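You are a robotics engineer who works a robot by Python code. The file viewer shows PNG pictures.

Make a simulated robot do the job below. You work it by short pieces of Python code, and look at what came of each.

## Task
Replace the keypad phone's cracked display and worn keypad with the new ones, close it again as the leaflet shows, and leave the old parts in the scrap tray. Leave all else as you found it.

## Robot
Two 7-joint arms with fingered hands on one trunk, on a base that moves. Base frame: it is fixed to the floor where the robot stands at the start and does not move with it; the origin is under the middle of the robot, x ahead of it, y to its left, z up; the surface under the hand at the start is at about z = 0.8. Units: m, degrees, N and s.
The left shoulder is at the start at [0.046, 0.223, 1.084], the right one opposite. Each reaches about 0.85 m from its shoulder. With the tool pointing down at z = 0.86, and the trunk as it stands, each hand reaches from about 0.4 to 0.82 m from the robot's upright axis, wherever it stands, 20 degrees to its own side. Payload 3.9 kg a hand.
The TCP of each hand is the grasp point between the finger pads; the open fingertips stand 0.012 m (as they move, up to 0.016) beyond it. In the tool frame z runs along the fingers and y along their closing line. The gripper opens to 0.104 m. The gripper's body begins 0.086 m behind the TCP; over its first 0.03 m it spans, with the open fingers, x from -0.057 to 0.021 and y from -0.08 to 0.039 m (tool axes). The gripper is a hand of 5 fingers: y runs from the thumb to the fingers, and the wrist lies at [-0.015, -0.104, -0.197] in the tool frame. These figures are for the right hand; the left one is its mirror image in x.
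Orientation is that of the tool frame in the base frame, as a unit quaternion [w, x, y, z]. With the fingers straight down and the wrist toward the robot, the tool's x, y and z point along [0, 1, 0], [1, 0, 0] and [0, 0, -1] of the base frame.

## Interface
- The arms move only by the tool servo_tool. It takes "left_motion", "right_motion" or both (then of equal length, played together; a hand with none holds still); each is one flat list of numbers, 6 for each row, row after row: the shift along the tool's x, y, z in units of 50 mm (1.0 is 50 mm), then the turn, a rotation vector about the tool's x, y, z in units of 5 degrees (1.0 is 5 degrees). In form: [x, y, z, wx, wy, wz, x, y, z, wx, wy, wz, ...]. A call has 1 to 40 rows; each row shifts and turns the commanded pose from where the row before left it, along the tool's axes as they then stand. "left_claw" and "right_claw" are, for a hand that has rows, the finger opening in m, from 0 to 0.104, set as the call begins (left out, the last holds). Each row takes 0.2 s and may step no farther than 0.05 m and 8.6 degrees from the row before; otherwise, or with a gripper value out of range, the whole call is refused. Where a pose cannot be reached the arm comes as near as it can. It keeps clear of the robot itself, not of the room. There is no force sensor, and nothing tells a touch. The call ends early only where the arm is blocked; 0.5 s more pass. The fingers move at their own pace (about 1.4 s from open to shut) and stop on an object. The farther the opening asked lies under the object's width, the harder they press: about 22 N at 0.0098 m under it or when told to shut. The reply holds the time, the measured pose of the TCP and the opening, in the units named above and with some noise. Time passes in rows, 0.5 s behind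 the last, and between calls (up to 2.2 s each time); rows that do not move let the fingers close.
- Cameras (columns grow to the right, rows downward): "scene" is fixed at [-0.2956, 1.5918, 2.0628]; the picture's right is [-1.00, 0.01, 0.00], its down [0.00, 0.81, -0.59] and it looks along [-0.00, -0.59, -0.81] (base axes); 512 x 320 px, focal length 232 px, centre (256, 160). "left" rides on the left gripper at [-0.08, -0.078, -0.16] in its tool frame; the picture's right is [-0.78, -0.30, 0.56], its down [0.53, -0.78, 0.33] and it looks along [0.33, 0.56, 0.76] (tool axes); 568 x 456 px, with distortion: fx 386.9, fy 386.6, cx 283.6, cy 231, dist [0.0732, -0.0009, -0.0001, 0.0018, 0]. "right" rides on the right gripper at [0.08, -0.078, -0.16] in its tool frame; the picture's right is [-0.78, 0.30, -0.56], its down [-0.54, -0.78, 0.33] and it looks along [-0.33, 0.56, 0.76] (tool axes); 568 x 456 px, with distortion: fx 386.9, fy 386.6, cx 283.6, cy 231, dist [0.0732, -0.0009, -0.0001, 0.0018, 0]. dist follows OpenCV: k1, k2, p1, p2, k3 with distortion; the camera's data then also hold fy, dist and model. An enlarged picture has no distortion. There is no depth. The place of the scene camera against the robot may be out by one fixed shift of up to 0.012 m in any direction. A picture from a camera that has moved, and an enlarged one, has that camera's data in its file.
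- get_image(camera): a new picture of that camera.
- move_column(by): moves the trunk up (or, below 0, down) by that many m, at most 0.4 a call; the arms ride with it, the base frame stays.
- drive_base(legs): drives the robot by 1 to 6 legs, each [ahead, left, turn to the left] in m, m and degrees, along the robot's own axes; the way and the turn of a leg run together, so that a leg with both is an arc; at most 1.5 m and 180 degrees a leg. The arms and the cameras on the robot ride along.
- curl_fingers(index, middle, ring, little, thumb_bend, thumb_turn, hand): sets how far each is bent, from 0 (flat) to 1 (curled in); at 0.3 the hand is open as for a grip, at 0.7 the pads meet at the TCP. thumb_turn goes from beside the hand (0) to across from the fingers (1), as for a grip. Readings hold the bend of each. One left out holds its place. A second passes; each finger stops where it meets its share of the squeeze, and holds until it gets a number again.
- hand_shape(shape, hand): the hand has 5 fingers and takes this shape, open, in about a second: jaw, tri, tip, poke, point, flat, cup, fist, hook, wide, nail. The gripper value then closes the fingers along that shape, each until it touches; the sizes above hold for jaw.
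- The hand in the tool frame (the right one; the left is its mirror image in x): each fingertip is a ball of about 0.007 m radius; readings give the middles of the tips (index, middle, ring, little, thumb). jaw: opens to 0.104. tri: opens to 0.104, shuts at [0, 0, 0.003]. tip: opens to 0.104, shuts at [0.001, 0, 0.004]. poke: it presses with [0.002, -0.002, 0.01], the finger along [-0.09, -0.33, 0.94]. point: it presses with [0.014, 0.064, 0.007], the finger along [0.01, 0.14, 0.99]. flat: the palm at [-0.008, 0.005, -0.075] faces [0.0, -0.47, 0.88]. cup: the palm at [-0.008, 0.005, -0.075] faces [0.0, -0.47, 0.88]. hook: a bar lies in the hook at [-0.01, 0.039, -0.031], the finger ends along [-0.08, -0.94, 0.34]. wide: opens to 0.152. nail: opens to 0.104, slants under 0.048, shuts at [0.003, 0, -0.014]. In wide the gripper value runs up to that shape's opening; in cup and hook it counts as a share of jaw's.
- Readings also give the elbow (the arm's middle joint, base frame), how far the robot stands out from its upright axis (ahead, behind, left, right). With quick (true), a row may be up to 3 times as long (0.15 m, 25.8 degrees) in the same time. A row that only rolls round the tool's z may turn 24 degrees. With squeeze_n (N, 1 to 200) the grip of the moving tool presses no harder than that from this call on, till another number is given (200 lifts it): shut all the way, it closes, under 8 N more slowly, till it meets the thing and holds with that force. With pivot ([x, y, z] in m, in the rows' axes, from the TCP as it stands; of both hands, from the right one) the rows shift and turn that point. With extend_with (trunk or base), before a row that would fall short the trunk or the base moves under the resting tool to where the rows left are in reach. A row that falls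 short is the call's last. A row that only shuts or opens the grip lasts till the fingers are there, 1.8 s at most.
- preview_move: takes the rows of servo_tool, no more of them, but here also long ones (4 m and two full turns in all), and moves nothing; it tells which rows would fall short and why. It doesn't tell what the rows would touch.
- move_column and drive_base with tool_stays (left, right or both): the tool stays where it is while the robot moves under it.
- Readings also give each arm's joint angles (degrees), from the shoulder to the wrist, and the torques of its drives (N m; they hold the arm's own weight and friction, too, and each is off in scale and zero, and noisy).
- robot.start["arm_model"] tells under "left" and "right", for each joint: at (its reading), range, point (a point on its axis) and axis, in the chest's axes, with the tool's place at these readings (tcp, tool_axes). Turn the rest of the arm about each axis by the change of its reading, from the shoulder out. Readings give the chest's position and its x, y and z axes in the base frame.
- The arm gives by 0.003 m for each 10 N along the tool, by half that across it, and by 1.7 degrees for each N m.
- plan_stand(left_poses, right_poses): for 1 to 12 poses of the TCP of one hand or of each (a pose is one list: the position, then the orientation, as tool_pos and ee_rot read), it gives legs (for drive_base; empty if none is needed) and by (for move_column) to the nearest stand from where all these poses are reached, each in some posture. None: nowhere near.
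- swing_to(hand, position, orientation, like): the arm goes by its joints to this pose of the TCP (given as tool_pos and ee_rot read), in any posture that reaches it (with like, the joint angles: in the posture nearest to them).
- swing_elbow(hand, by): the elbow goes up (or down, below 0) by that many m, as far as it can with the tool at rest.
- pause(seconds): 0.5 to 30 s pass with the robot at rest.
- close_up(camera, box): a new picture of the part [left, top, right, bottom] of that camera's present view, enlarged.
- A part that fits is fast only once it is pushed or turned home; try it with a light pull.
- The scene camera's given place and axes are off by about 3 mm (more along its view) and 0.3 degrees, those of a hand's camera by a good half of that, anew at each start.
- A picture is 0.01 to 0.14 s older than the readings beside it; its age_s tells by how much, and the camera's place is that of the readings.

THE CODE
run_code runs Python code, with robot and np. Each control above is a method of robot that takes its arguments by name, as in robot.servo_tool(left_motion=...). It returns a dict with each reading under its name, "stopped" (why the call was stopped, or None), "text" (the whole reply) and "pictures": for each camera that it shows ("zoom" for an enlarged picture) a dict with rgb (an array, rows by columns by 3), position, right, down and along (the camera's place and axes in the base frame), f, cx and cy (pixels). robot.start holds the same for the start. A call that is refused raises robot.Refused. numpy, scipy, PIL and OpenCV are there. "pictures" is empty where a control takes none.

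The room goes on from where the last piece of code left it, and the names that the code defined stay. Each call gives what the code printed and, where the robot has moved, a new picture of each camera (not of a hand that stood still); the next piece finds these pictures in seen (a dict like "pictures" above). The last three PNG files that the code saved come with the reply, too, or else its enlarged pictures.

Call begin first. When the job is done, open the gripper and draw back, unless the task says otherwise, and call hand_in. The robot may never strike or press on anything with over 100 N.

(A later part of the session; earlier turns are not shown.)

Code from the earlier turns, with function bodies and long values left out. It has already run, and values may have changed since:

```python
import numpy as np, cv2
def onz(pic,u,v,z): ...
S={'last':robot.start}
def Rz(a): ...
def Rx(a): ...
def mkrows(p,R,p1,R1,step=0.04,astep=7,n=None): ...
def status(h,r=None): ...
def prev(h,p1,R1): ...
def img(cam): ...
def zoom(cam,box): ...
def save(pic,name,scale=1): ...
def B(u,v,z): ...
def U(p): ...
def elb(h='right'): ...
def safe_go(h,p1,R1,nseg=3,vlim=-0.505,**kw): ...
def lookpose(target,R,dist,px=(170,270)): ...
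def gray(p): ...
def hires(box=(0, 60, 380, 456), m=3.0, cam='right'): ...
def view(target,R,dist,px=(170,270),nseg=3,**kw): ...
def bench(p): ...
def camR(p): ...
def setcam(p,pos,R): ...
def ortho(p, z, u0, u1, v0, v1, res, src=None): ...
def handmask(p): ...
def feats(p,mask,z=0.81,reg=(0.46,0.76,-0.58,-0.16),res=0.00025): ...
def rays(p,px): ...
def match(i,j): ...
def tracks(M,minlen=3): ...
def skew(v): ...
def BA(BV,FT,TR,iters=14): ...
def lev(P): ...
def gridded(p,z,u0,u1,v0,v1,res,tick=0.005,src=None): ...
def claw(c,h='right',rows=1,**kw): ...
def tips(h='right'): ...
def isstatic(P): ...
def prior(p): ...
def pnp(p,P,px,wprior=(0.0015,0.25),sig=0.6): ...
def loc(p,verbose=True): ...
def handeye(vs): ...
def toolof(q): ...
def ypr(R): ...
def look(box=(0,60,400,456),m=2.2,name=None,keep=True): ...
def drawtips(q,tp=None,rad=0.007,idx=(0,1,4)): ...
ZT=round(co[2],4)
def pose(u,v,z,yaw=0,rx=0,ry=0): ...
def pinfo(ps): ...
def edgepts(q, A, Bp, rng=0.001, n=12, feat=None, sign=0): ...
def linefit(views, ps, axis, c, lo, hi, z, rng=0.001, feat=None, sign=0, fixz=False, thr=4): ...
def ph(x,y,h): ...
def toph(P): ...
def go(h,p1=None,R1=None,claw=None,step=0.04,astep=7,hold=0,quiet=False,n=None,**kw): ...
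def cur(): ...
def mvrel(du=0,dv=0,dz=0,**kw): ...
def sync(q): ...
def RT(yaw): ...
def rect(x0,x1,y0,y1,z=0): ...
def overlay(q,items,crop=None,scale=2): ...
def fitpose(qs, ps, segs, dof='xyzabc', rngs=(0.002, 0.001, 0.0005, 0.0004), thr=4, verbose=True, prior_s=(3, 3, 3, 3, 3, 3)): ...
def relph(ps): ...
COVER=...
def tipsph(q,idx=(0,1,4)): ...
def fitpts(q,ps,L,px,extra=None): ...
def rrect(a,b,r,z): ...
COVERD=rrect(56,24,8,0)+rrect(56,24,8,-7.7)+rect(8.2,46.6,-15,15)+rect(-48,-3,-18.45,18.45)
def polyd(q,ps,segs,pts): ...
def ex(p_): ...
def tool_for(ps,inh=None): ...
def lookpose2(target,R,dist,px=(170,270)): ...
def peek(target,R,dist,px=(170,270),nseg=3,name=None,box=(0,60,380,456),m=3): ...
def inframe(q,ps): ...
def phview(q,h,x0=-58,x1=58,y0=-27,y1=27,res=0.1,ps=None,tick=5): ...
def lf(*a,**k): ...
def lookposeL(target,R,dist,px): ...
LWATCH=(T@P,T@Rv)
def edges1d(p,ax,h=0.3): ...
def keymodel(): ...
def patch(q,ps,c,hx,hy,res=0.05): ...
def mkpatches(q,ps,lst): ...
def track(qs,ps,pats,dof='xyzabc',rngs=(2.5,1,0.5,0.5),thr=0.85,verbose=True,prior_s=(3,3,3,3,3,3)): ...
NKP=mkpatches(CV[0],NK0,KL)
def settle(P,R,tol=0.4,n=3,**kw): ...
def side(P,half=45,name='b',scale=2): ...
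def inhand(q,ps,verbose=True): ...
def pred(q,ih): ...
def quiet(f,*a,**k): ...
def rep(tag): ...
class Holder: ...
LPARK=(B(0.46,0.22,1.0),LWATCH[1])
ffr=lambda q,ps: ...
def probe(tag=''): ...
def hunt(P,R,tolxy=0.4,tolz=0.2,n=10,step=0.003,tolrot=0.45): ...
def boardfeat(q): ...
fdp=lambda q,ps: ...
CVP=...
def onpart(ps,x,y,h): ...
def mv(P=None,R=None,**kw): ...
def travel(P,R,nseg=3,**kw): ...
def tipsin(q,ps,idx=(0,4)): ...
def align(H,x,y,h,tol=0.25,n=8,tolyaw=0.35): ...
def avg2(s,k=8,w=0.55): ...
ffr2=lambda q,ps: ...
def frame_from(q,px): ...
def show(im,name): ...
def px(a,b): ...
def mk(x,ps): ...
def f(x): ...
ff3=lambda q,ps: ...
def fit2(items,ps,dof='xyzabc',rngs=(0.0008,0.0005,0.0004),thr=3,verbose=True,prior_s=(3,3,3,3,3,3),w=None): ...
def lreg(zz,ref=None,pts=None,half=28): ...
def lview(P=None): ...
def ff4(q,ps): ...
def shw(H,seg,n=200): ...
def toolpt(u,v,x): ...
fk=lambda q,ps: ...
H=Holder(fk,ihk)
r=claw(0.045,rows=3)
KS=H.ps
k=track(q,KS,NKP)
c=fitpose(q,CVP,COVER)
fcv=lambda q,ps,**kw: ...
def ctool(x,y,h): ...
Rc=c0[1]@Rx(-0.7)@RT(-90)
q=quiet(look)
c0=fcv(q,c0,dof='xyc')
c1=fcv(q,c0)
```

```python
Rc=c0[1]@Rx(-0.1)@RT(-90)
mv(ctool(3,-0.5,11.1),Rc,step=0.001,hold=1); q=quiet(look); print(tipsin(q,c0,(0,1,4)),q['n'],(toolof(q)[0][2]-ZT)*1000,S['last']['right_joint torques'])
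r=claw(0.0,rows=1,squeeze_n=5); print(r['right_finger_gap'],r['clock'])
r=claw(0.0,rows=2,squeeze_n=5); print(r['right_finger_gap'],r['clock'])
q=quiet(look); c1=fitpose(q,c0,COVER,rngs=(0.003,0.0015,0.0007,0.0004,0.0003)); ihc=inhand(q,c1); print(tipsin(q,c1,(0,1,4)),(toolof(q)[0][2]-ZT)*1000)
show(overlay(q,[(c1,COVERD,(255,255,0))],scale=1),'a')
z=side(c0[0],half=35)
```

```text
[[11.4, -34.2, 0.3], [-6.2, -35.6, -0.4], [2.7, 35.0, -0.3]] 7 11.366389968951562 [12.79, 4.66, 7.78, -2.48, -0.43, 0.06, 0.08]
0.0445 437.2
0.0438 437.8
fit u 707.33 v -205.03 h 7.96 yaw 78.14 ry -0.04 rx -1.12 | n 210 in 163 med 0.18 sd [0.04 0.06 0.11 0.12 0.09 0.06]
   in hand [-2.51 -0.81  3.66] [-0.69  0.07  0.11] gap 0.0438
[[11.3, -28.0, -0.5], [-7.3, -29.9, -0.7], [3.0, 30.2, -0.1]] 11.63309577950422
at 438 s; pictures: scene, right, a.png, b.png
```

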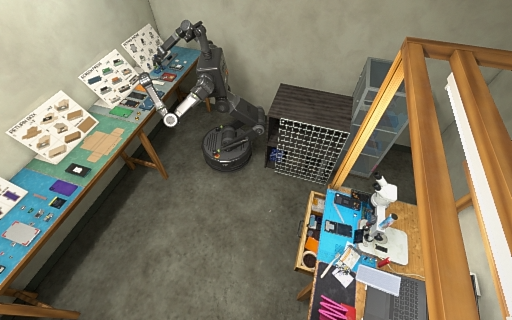

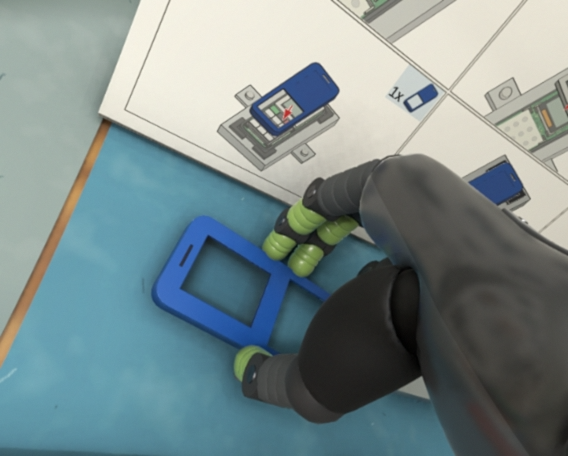

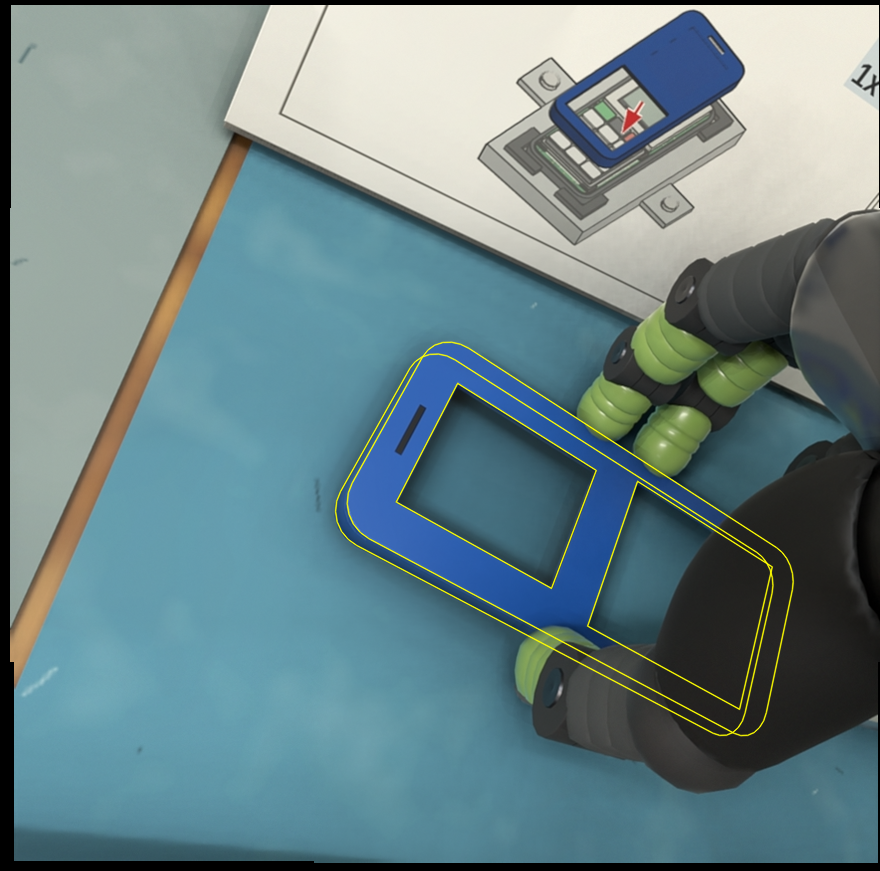

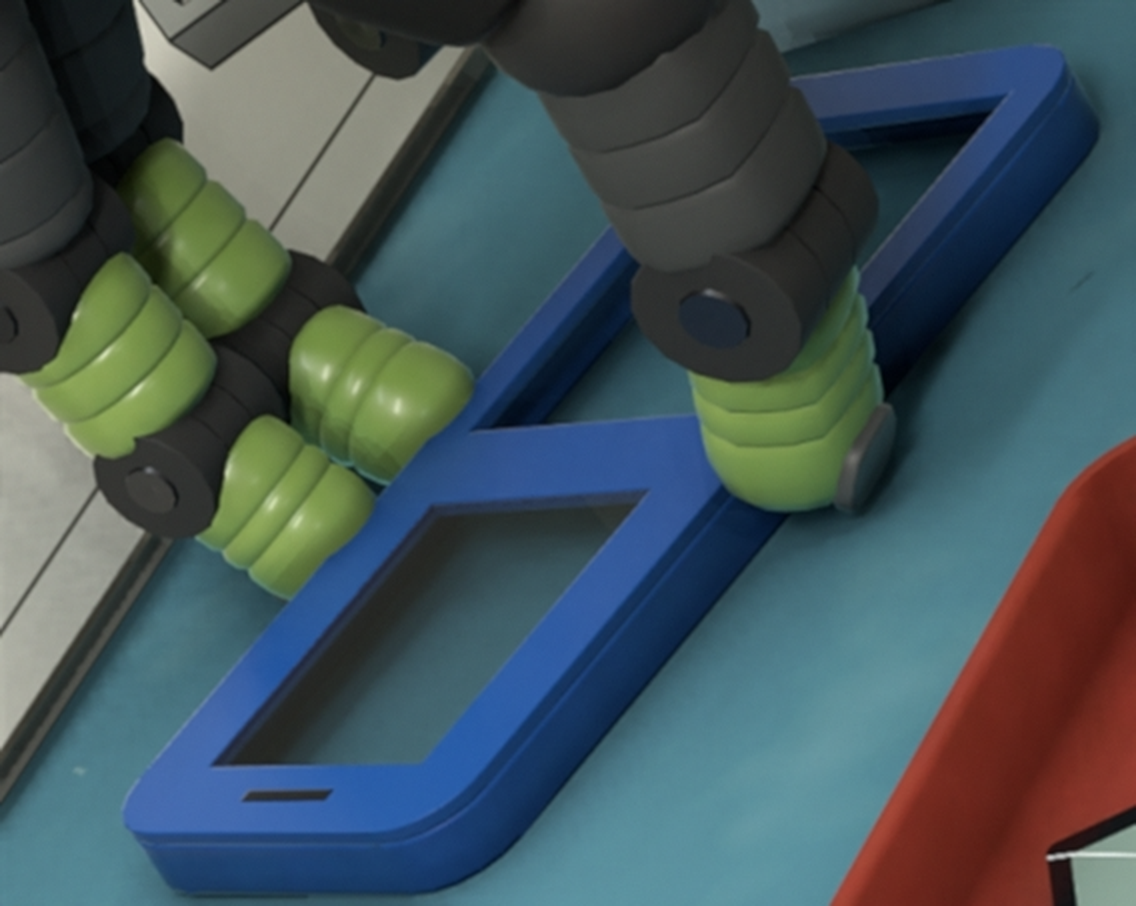

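```python
mvrel(dz=4,step=0.001)
q=quiet(look); c1=fitpose(q,pred(q,ihc),COVER,rngs=(0.003,0.0015,0.0007,0.0004,0.0003)); ihc=inhand(q,c1); print(tipsin(q,c1,(0,1,4)),(toolof(q)[0][2]-ZT)*1000)
show(overlay(q,[(c1,COVERD,(255,255,0))],scale=1),'a')
z=side(c0[0],half=35)
```

```text
fit u 707.06 v -205.65 h 7.28 yaw 77.85 ry 1.01 rx -13.45 | n 168 in 156 med 0.13 sd [0.05 0.05 0.13 0.18 0.18 0.07]
   in hand [-4.14 -1.9   9.43] [-13.1    1.32  -0.07] gap 0.041
[[11.7, -28.2, 0.1], [-4.1, -29.1, -0.3], [5.1, 21.8, 13.9]] 16.74310492192632
at 439 s; pictures: scene, right, a.png, b.png
```

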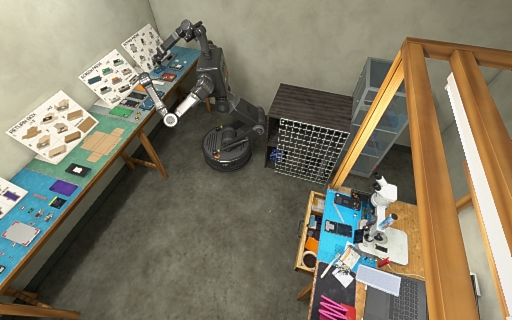

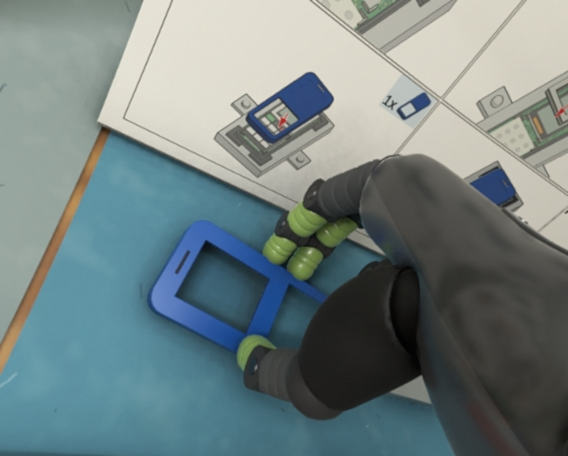

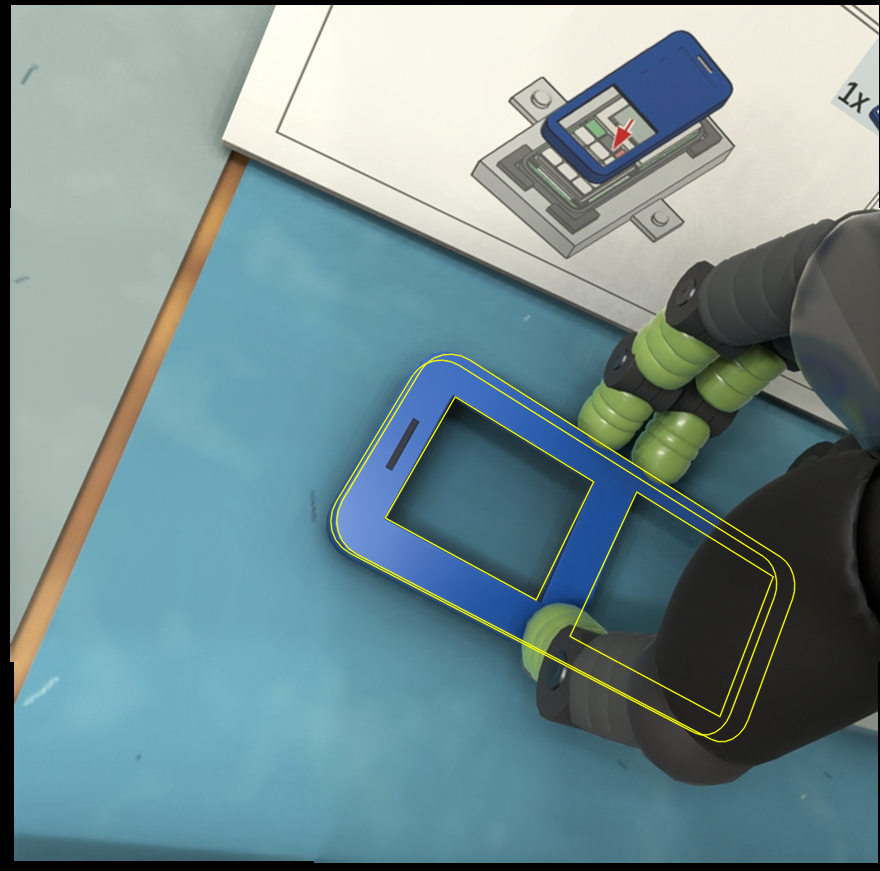

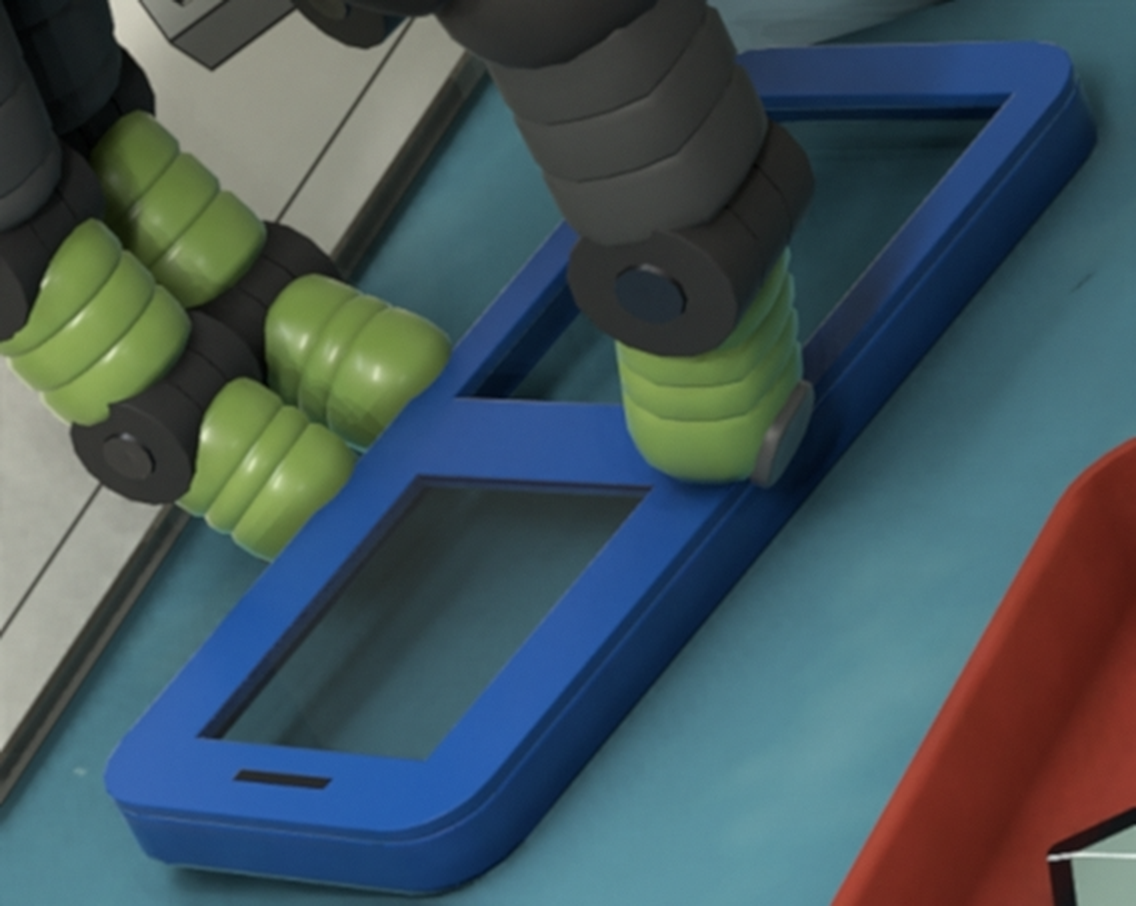

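```python
mvrel(dz=-2.5,step=0.001)
r=claw(0.054,rows=3); print(r['right_finger_gap'])
q=quiet(look); c1=fitpose(q,c0,COVER,rngs=(0.003,0.0015,0.0007,0.0004,0.0003)); print(tipsin(q,c1,(0,1,4)),(toolof(q)[0][2]-ZT)*1000)
show(overlay(q,[(c1,COVERD,(255,255,0))],scale=1),'a')
z=side(c0[0],half=35)
```

```text
0.0547
fit u 705.50 v -203.85 h 7.88 yaw 79.25 ry -0.14 rx -0.12 | n 218 in 173 med 0.22 sd [0.05 0.06 0.11 0.13 0.1  0.06]
[[9.9, -36.8, 1.2], [-6.8, -37.5, 1.6], [2.4, 32.9, 2.6]] 13.565584870814384
at 441 s; pictures: scene, right, a.png, b.png
```

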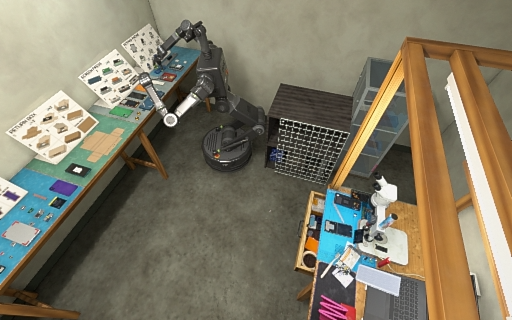

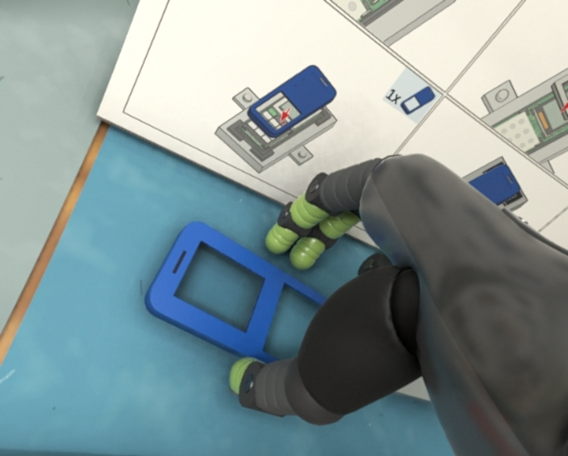

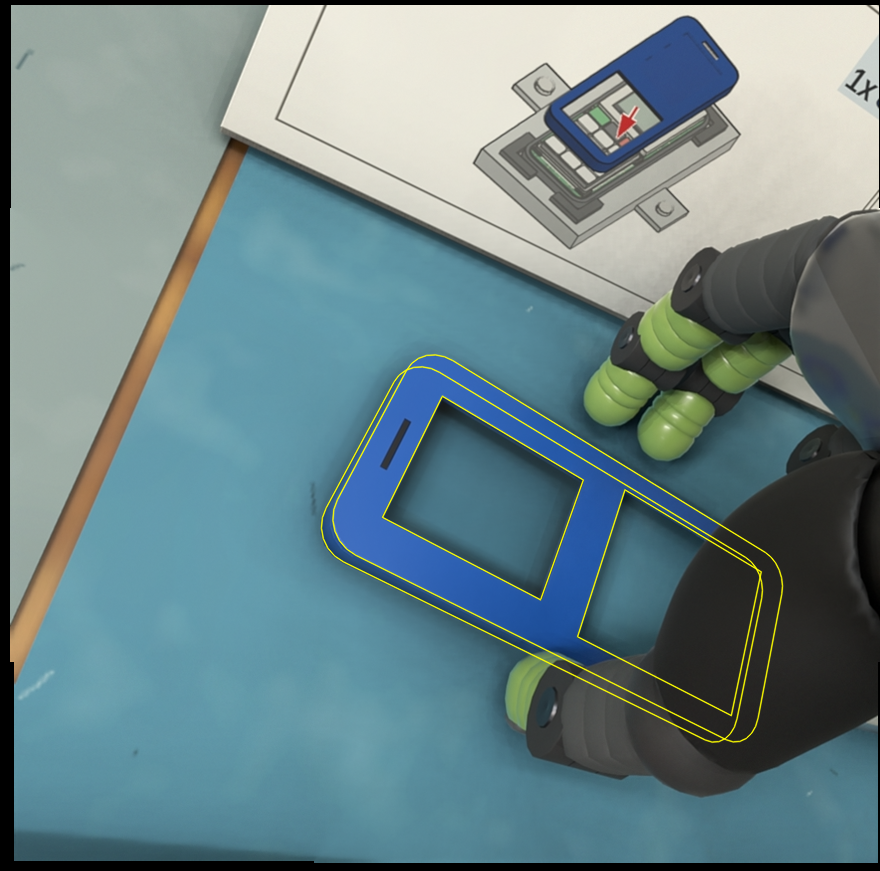

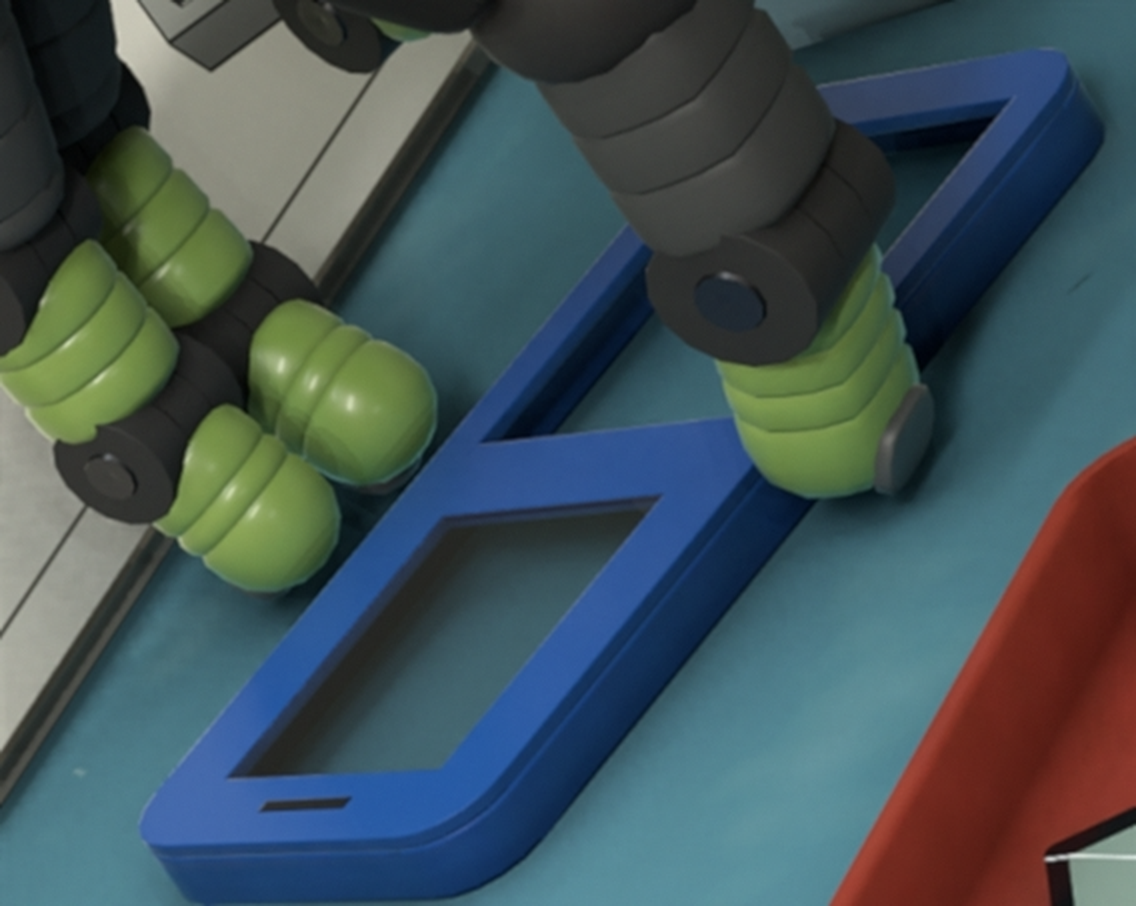

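```python
print([(onz(q,*p_,ZT)*1000).round(1) for p_ in ((245,145),(600,310))])
c0=fcv(q,(np.array([c1[0][0],c1[0][1],ZT+0.0077]),Rz(79.25)),dof='xyc')
mvrel(dz=15,step=0.005); mv(ctool(2,25,72),c0[1]@RT(-90),step=0.02)
S['last']=robot.hand_shape(shape='nail',hand='right')
r=claw(0.05,rows=4,squeeze_n=5); print(r['right_finger_gap'],r['right_fingertips'])
Rc=c0[1]@RT(-90)
mv(ctool(2.5,-0.8,30),Rc,step=0.02); mv(ctool(2.5,-0.8,6),Rc,step=0.01,hold=1)
q=quiet(look); sync(q); c0=fcv(q,c0,dof='xyc'); c1=fcv(q,c0); print(tipsin(q,c0,(0,4)),q['n'],(toolof(q)[0][2]-ZT)*1000,S['last']['right_fingertips'])
show(overlay(q,[(c1,COVERD,(255,255,0))],scale=1),'a')
z=side(c0[0],half=45)
```

```text
[array([ 772.9, -105.9,  800.9]), array([ 773.5, -199.8,  800.9])]
fit u 705.57 v -203.94 h 7.70 yaw 79.18 ry 0.00 rx 0.00 | n 210 in 169 med 0.23 sd [0.02 0.01 0.04]
0.0502 [[0.001, 0.0315, -0.013], [-0.0081, -0.0041, -0.0471], [-0.0239, -0.0073, -0.0563], [-0.0356, -0.0081, -0.0618], [-0.0004, -0.0325, -0.013]]
fit u 705.49 v -203.93 h 7.70 yaw 79.12 ry 0.00 rx 0.00 | n 196 in 144 med 0.23 sd [0.02 0.01 0.04]
fit u 705.11 v -203.47 h 8.66 yaw 79.34 ry -0.54 rx 0.63 | n 195 in 167 med 0.27 sd [0.06 0.06 0.12 0.13 0.1  0.06]
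[[3.6, -32.9, 11.1], [2.1, 31.1, 11.1]] 11 5.78499897021012 [[0.001, 0.0315, -0.013], [-0.0081, -0.0041, -0.0471], [-0.0239, -0.0073, -0.0563], [-0.0356, -0.0081, -0.0618], [-0.0004, -0.0325, -0.013]]
at 448 s; pictures: scene, right, a.png, b.png
```

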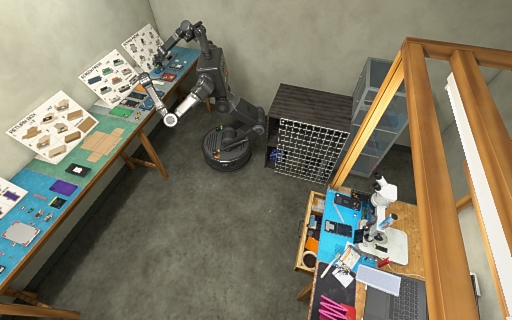

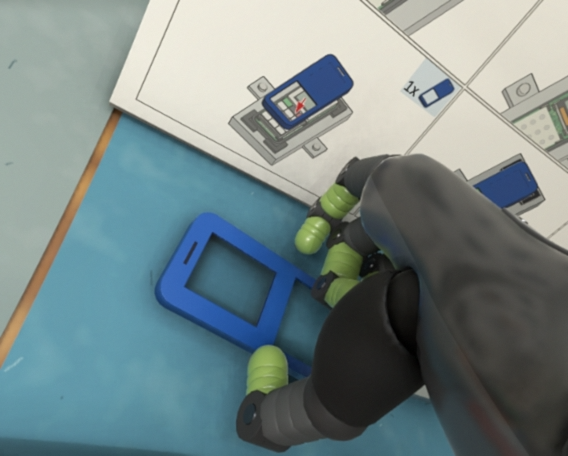

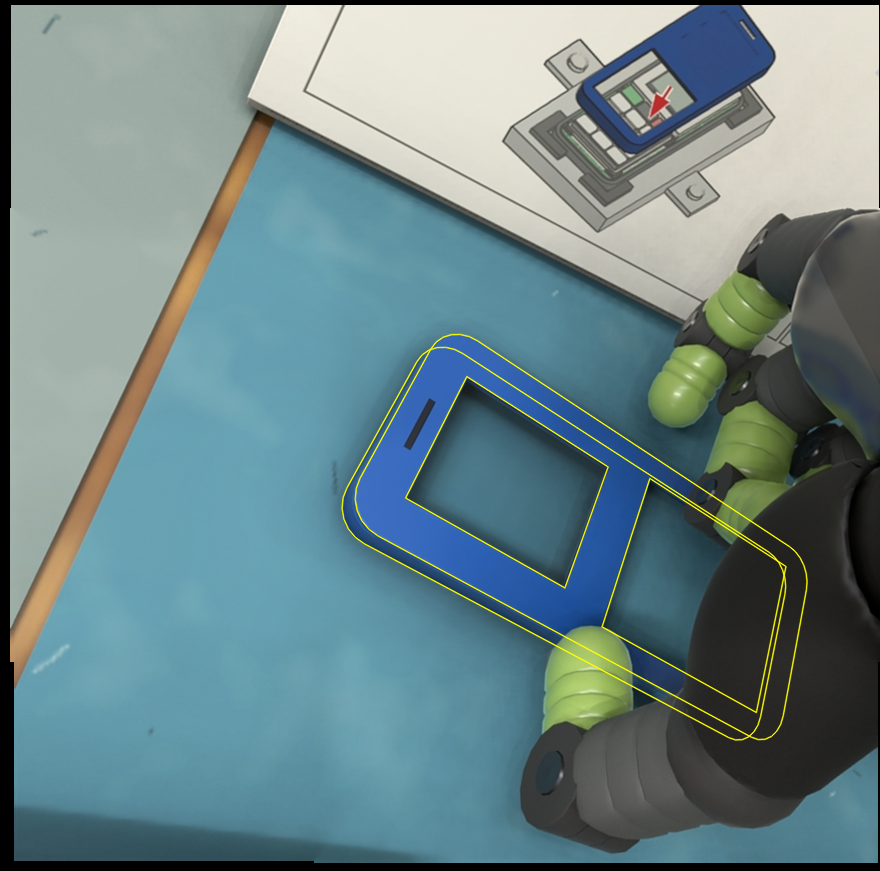

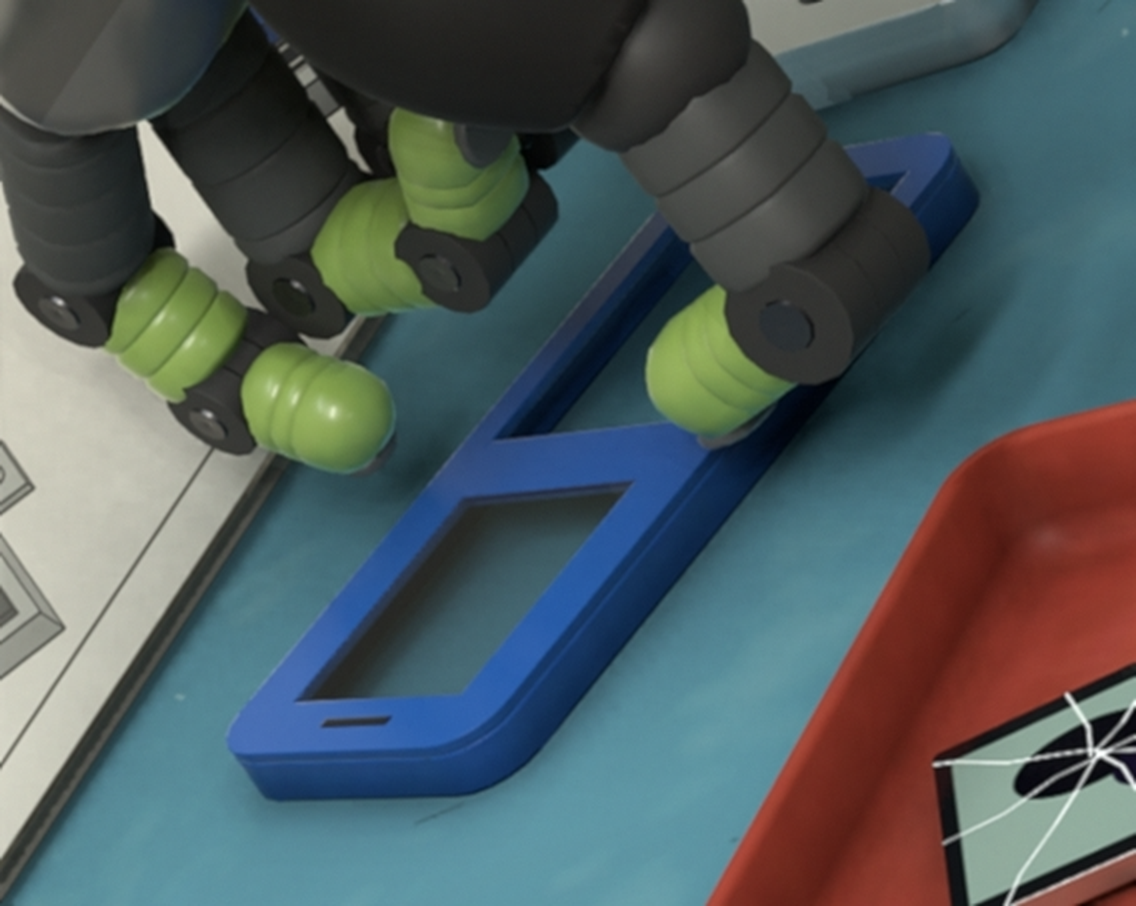

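```python
mv(ctool(2.5,-0.3,-1),Rc,step=0.003,hold=1); q=quiet(look); sync(q); print(tipsin(q,c0,(0,4)),(toolof(q)[0][2]-ZT)*1000)
mv(ctool(2.5,-0.3,-5.2),Rc,step=0.0015,hold=1); q=quiet(look); print(tipsin(q,c0,(0,4)),(toolof(q)[0][2]-ZT)*1000)
r=claw(0.0,rows=1,squeeze_n=5); print(r['right_finger_gap'],r['clock'])
r=claw(0.0,rows=1,squeeze_n=5); print(r['right_finger_gap'],r['clock'])
fcw=lambda q,ps: fitpose(q,ps,COVER,rngs=(0.003,0.0015,0.0007,0.0004,0.0003))
q=quiet(look); c1=fcw(q,c0); ihc=inhand(q,c1); print(tipsin(q,c1,(0,4)),(toolof(q)[0][2]-ZT)*1000)
show(overlay(q,[(c1,COVERD,(255,255,0))],scale=1),'a')
z=side(c0[0],half=30)
```

```text
[[3.0, -32.0, 4.9], [1.5, 32.0, 5.0]] -0.33258426228299776
[[3.2, -32.1, 0.0], [2.7, 31.8, -0.5]] -5.371525895226381
0.0432 451.5
0.0431 452.0
fit u 706.46 v -203.38 h 8.72 yaw 79.79 ry -0.45 rx 0.58 | n 190 in 159 med 0.27 sd [0.06 0.05 0.1  0.13 0.09 0.06]
   in hand [ -1.31   0.47 -13.89] [ 0.8  -0.74  0.59] gap 0.0431
[[2.1, -28.6, 0.4], [2.8, 29.5, 0.5]] -5.182992854592561
at 452 s; pictures: scene, right, a.png, b.png
```

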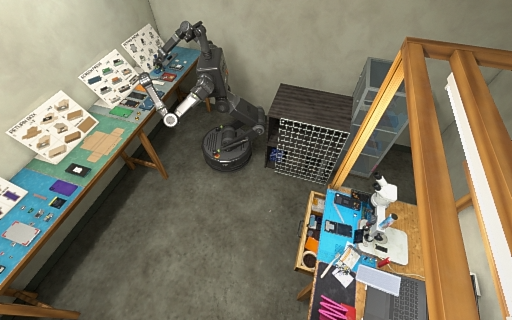

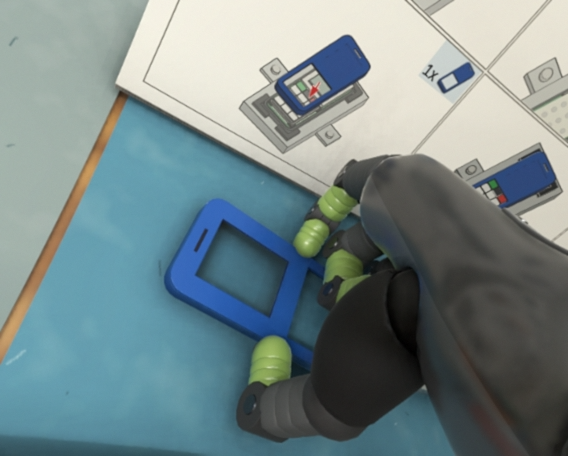

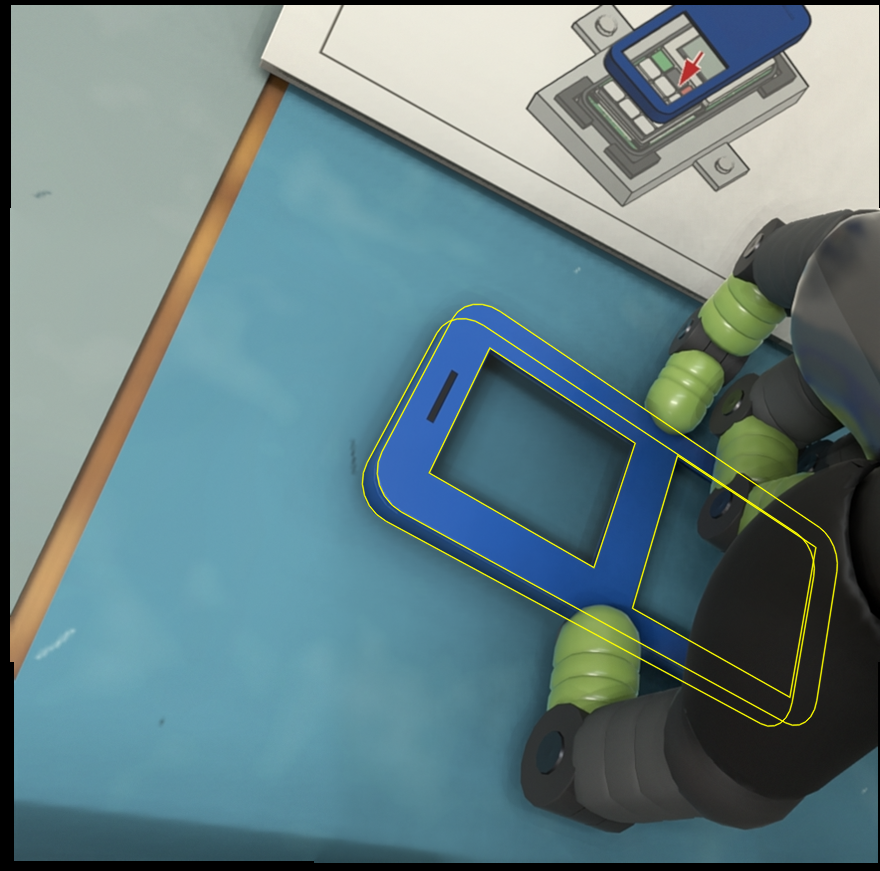

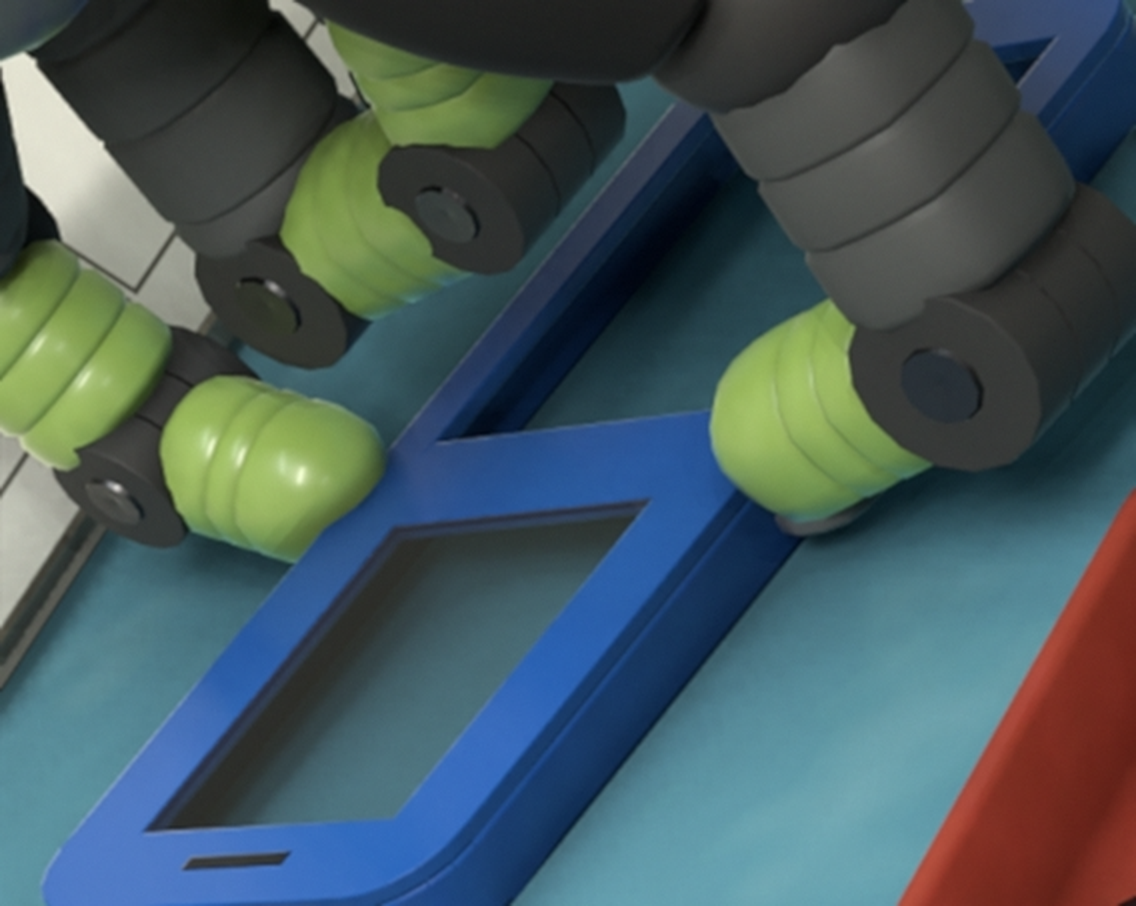

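```python
mvrel(dz=4,step=0.001)
q=quiet(look); c1=fcw(q,pred(q,ihc)); ihc=inhand(q,c1); print(tipsin(q,c1,(0,4)),(toolof(q)[0][2]-ZT)*1000)
show(overlay(q,[(c1,COVERD,(255,255,0))],scale=1),'a')
z=side(c0[0],half=45)
```

```text
fit u 706.25 v -202.17 h 10.42 yaw 79.57 ry -0.75 rx 4.21 | n 216 in 197 med 0.34 sd [0.04 0.04 0.08 0.11 0.09 0.06]
   in hand [ -1.2    0.67 -12.64] [ 4.39 -1.03  0.39] gap 0.0431
[[2.1, -28.3, 3.4], [2.6, 29.7, -0.2]] -2.230627950802644
at 453 s; pictures: scene, right, a.png, b.png
```

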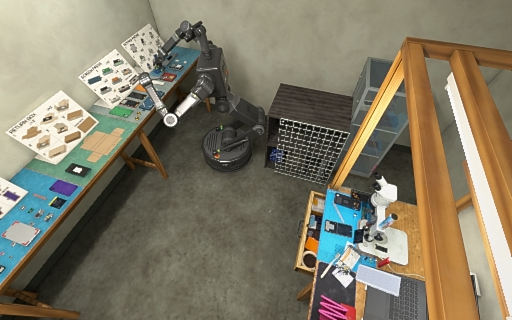

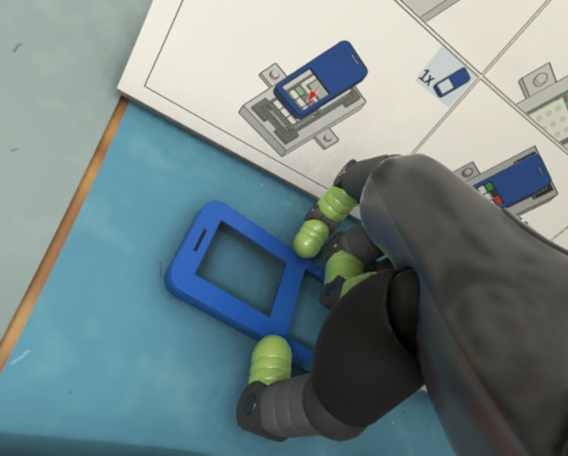

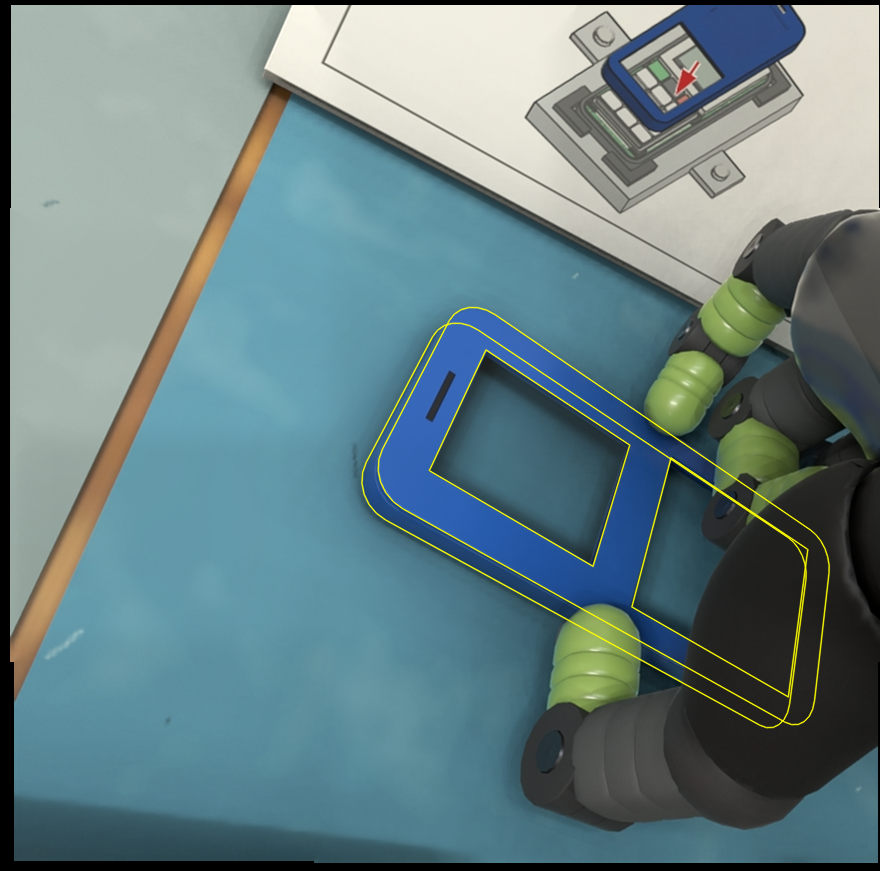

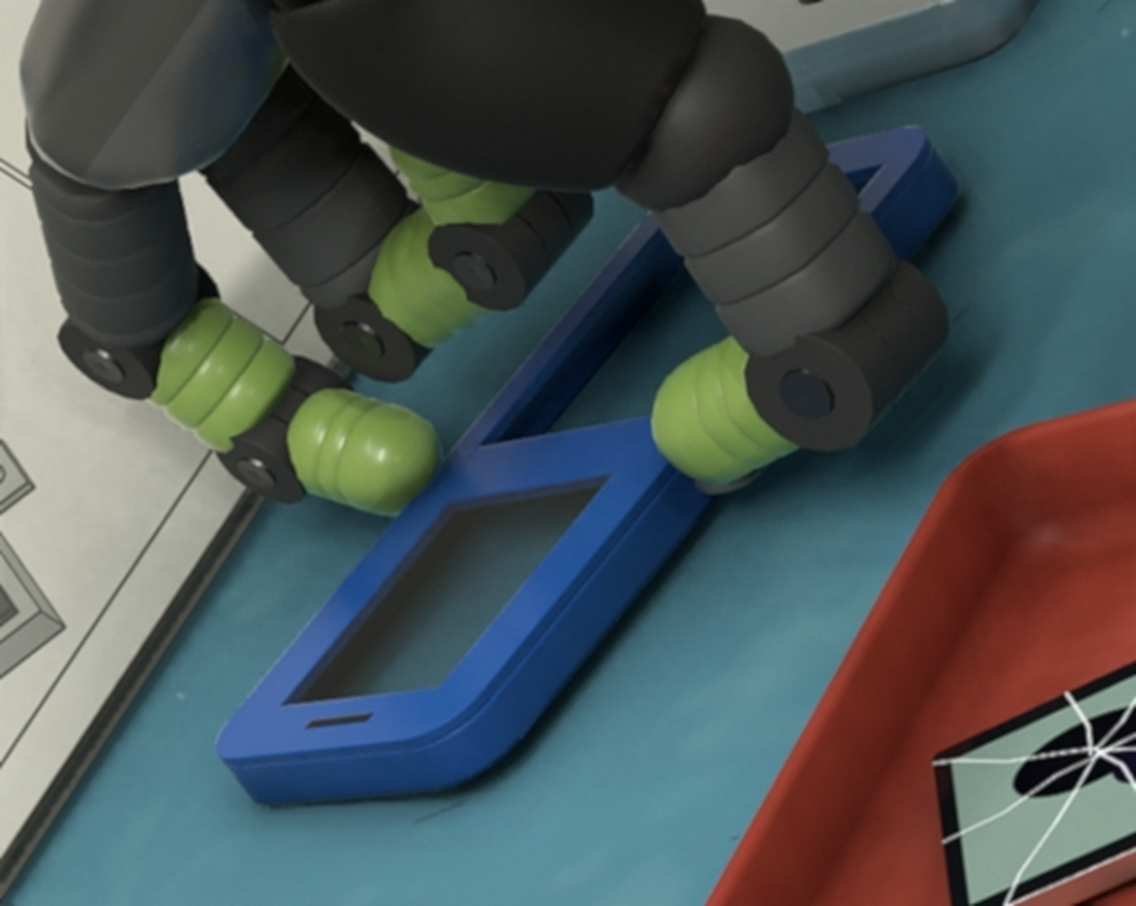

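```python
mvrel(dz=3,step=0.001)
q=quiet(look); c1=fcw(q,pred(q,ihc)); ihc=inhand(q,c1); print(tipsin(q,c1,(0,4)),(toolof(q)[0][2]-ZT)*1000,S['last']['clock'])
show(overlay(q,[(c1,COVERD,(255,255,0))],scale=1),'a')
z=side(c0[0],half=45)
```

```text
fit u 706.48 v -203.03 h 14.00 yaw 79.36 ry 2.10 rx 4.40 | n 224 in 197 med 0.36 sd [0.04 0.04 0.08 0.13 0.1  0.06]
   in hand [ -1.06   0.85 -12.21] [4.61 1.74 0.11] gap 0.0431
[[2.0, -28.0, 4.0], [2.6, 29.1, 1.1]] 1.775972449413965 454.0
at 454 s; pictures: scene, right, a.png, b.png
```

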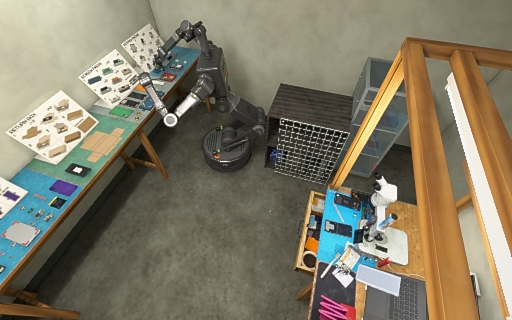

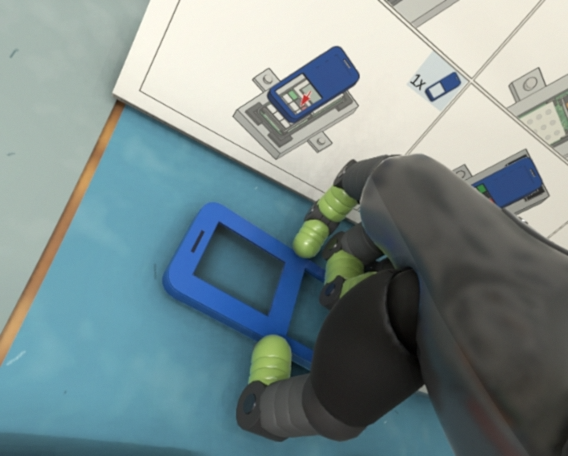

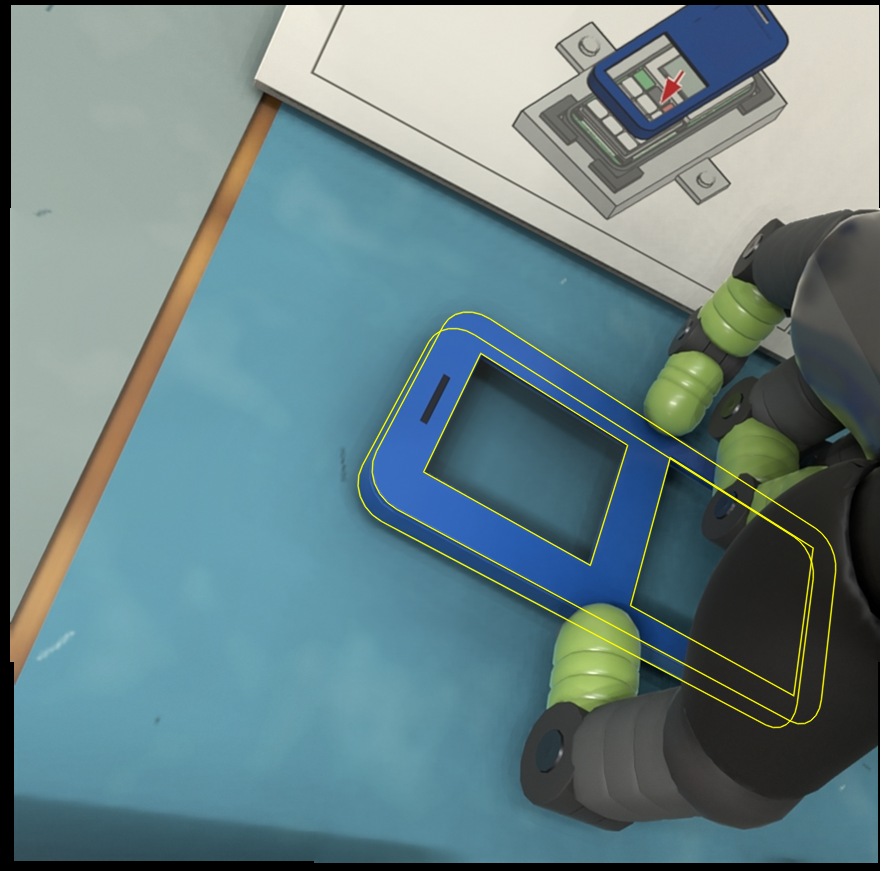

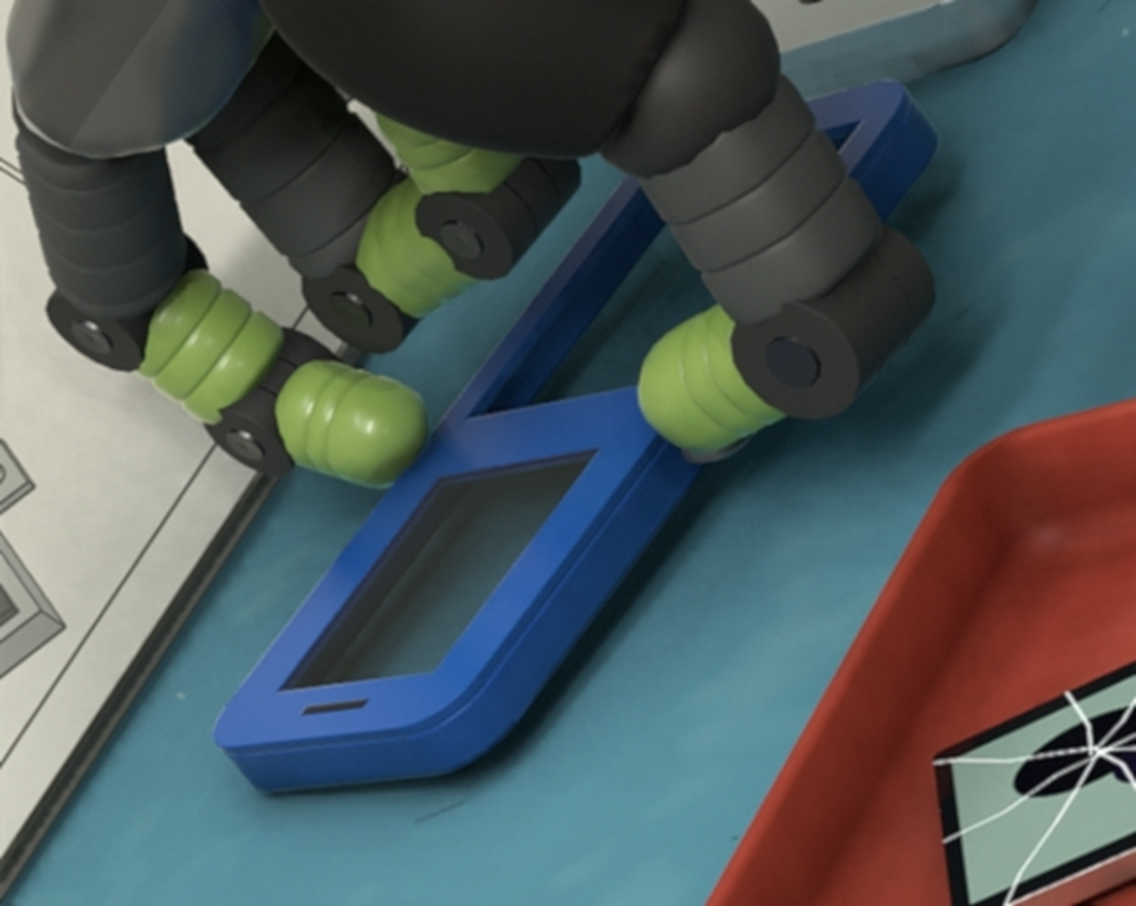

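```python
mvrel(dz=3,step=0.0015)
for i in range(3):
    q=quiet(look); c1=quiet(fcw,q,pred(q,ihc)); ihc=inhand(q,c1); print(S['last']['clock'],pinfo(c1),tipsin(q,c1,(0,4)))
    if i<2: S['last']=robot.pause(seconds=1.5)
z=side(c0[0],half=45)
```

```text
in hand [ -1.01   0.73 -12.46] [4.85 1.74 0.13] gap 0.0431
454.8 u 705.79 v -202.30 h 17.14 yaw 79.41 ry 2.18 rx 4.76 [[2.0, -28.2, 3.9], [2.6, 29.0, 0.8]]
   in hand [ -1.01   0.71 -12.48] [4.87 1.73 0.12] gap 0.0431
456.3 u 705.80 v -202.31 h 17.22 yaw 79.40 ry 2.17 rx 4.75 [[2.0, -28.2, 3.9], [2.6, 29.0, 0.7]]
   in hand [ -1.04  -0.32 -12.51] [ 3.21  2.91 -0.15] gap 0.0427
457.8 u 704.81 v -202.18 h 17.13 yaw 79.12 ry 3.45 rx 3.06 [[1.9, -28.2, 3.0], [2.6, 28.8, -0.7]]
at 458 s; pictures: scene, b.png
```

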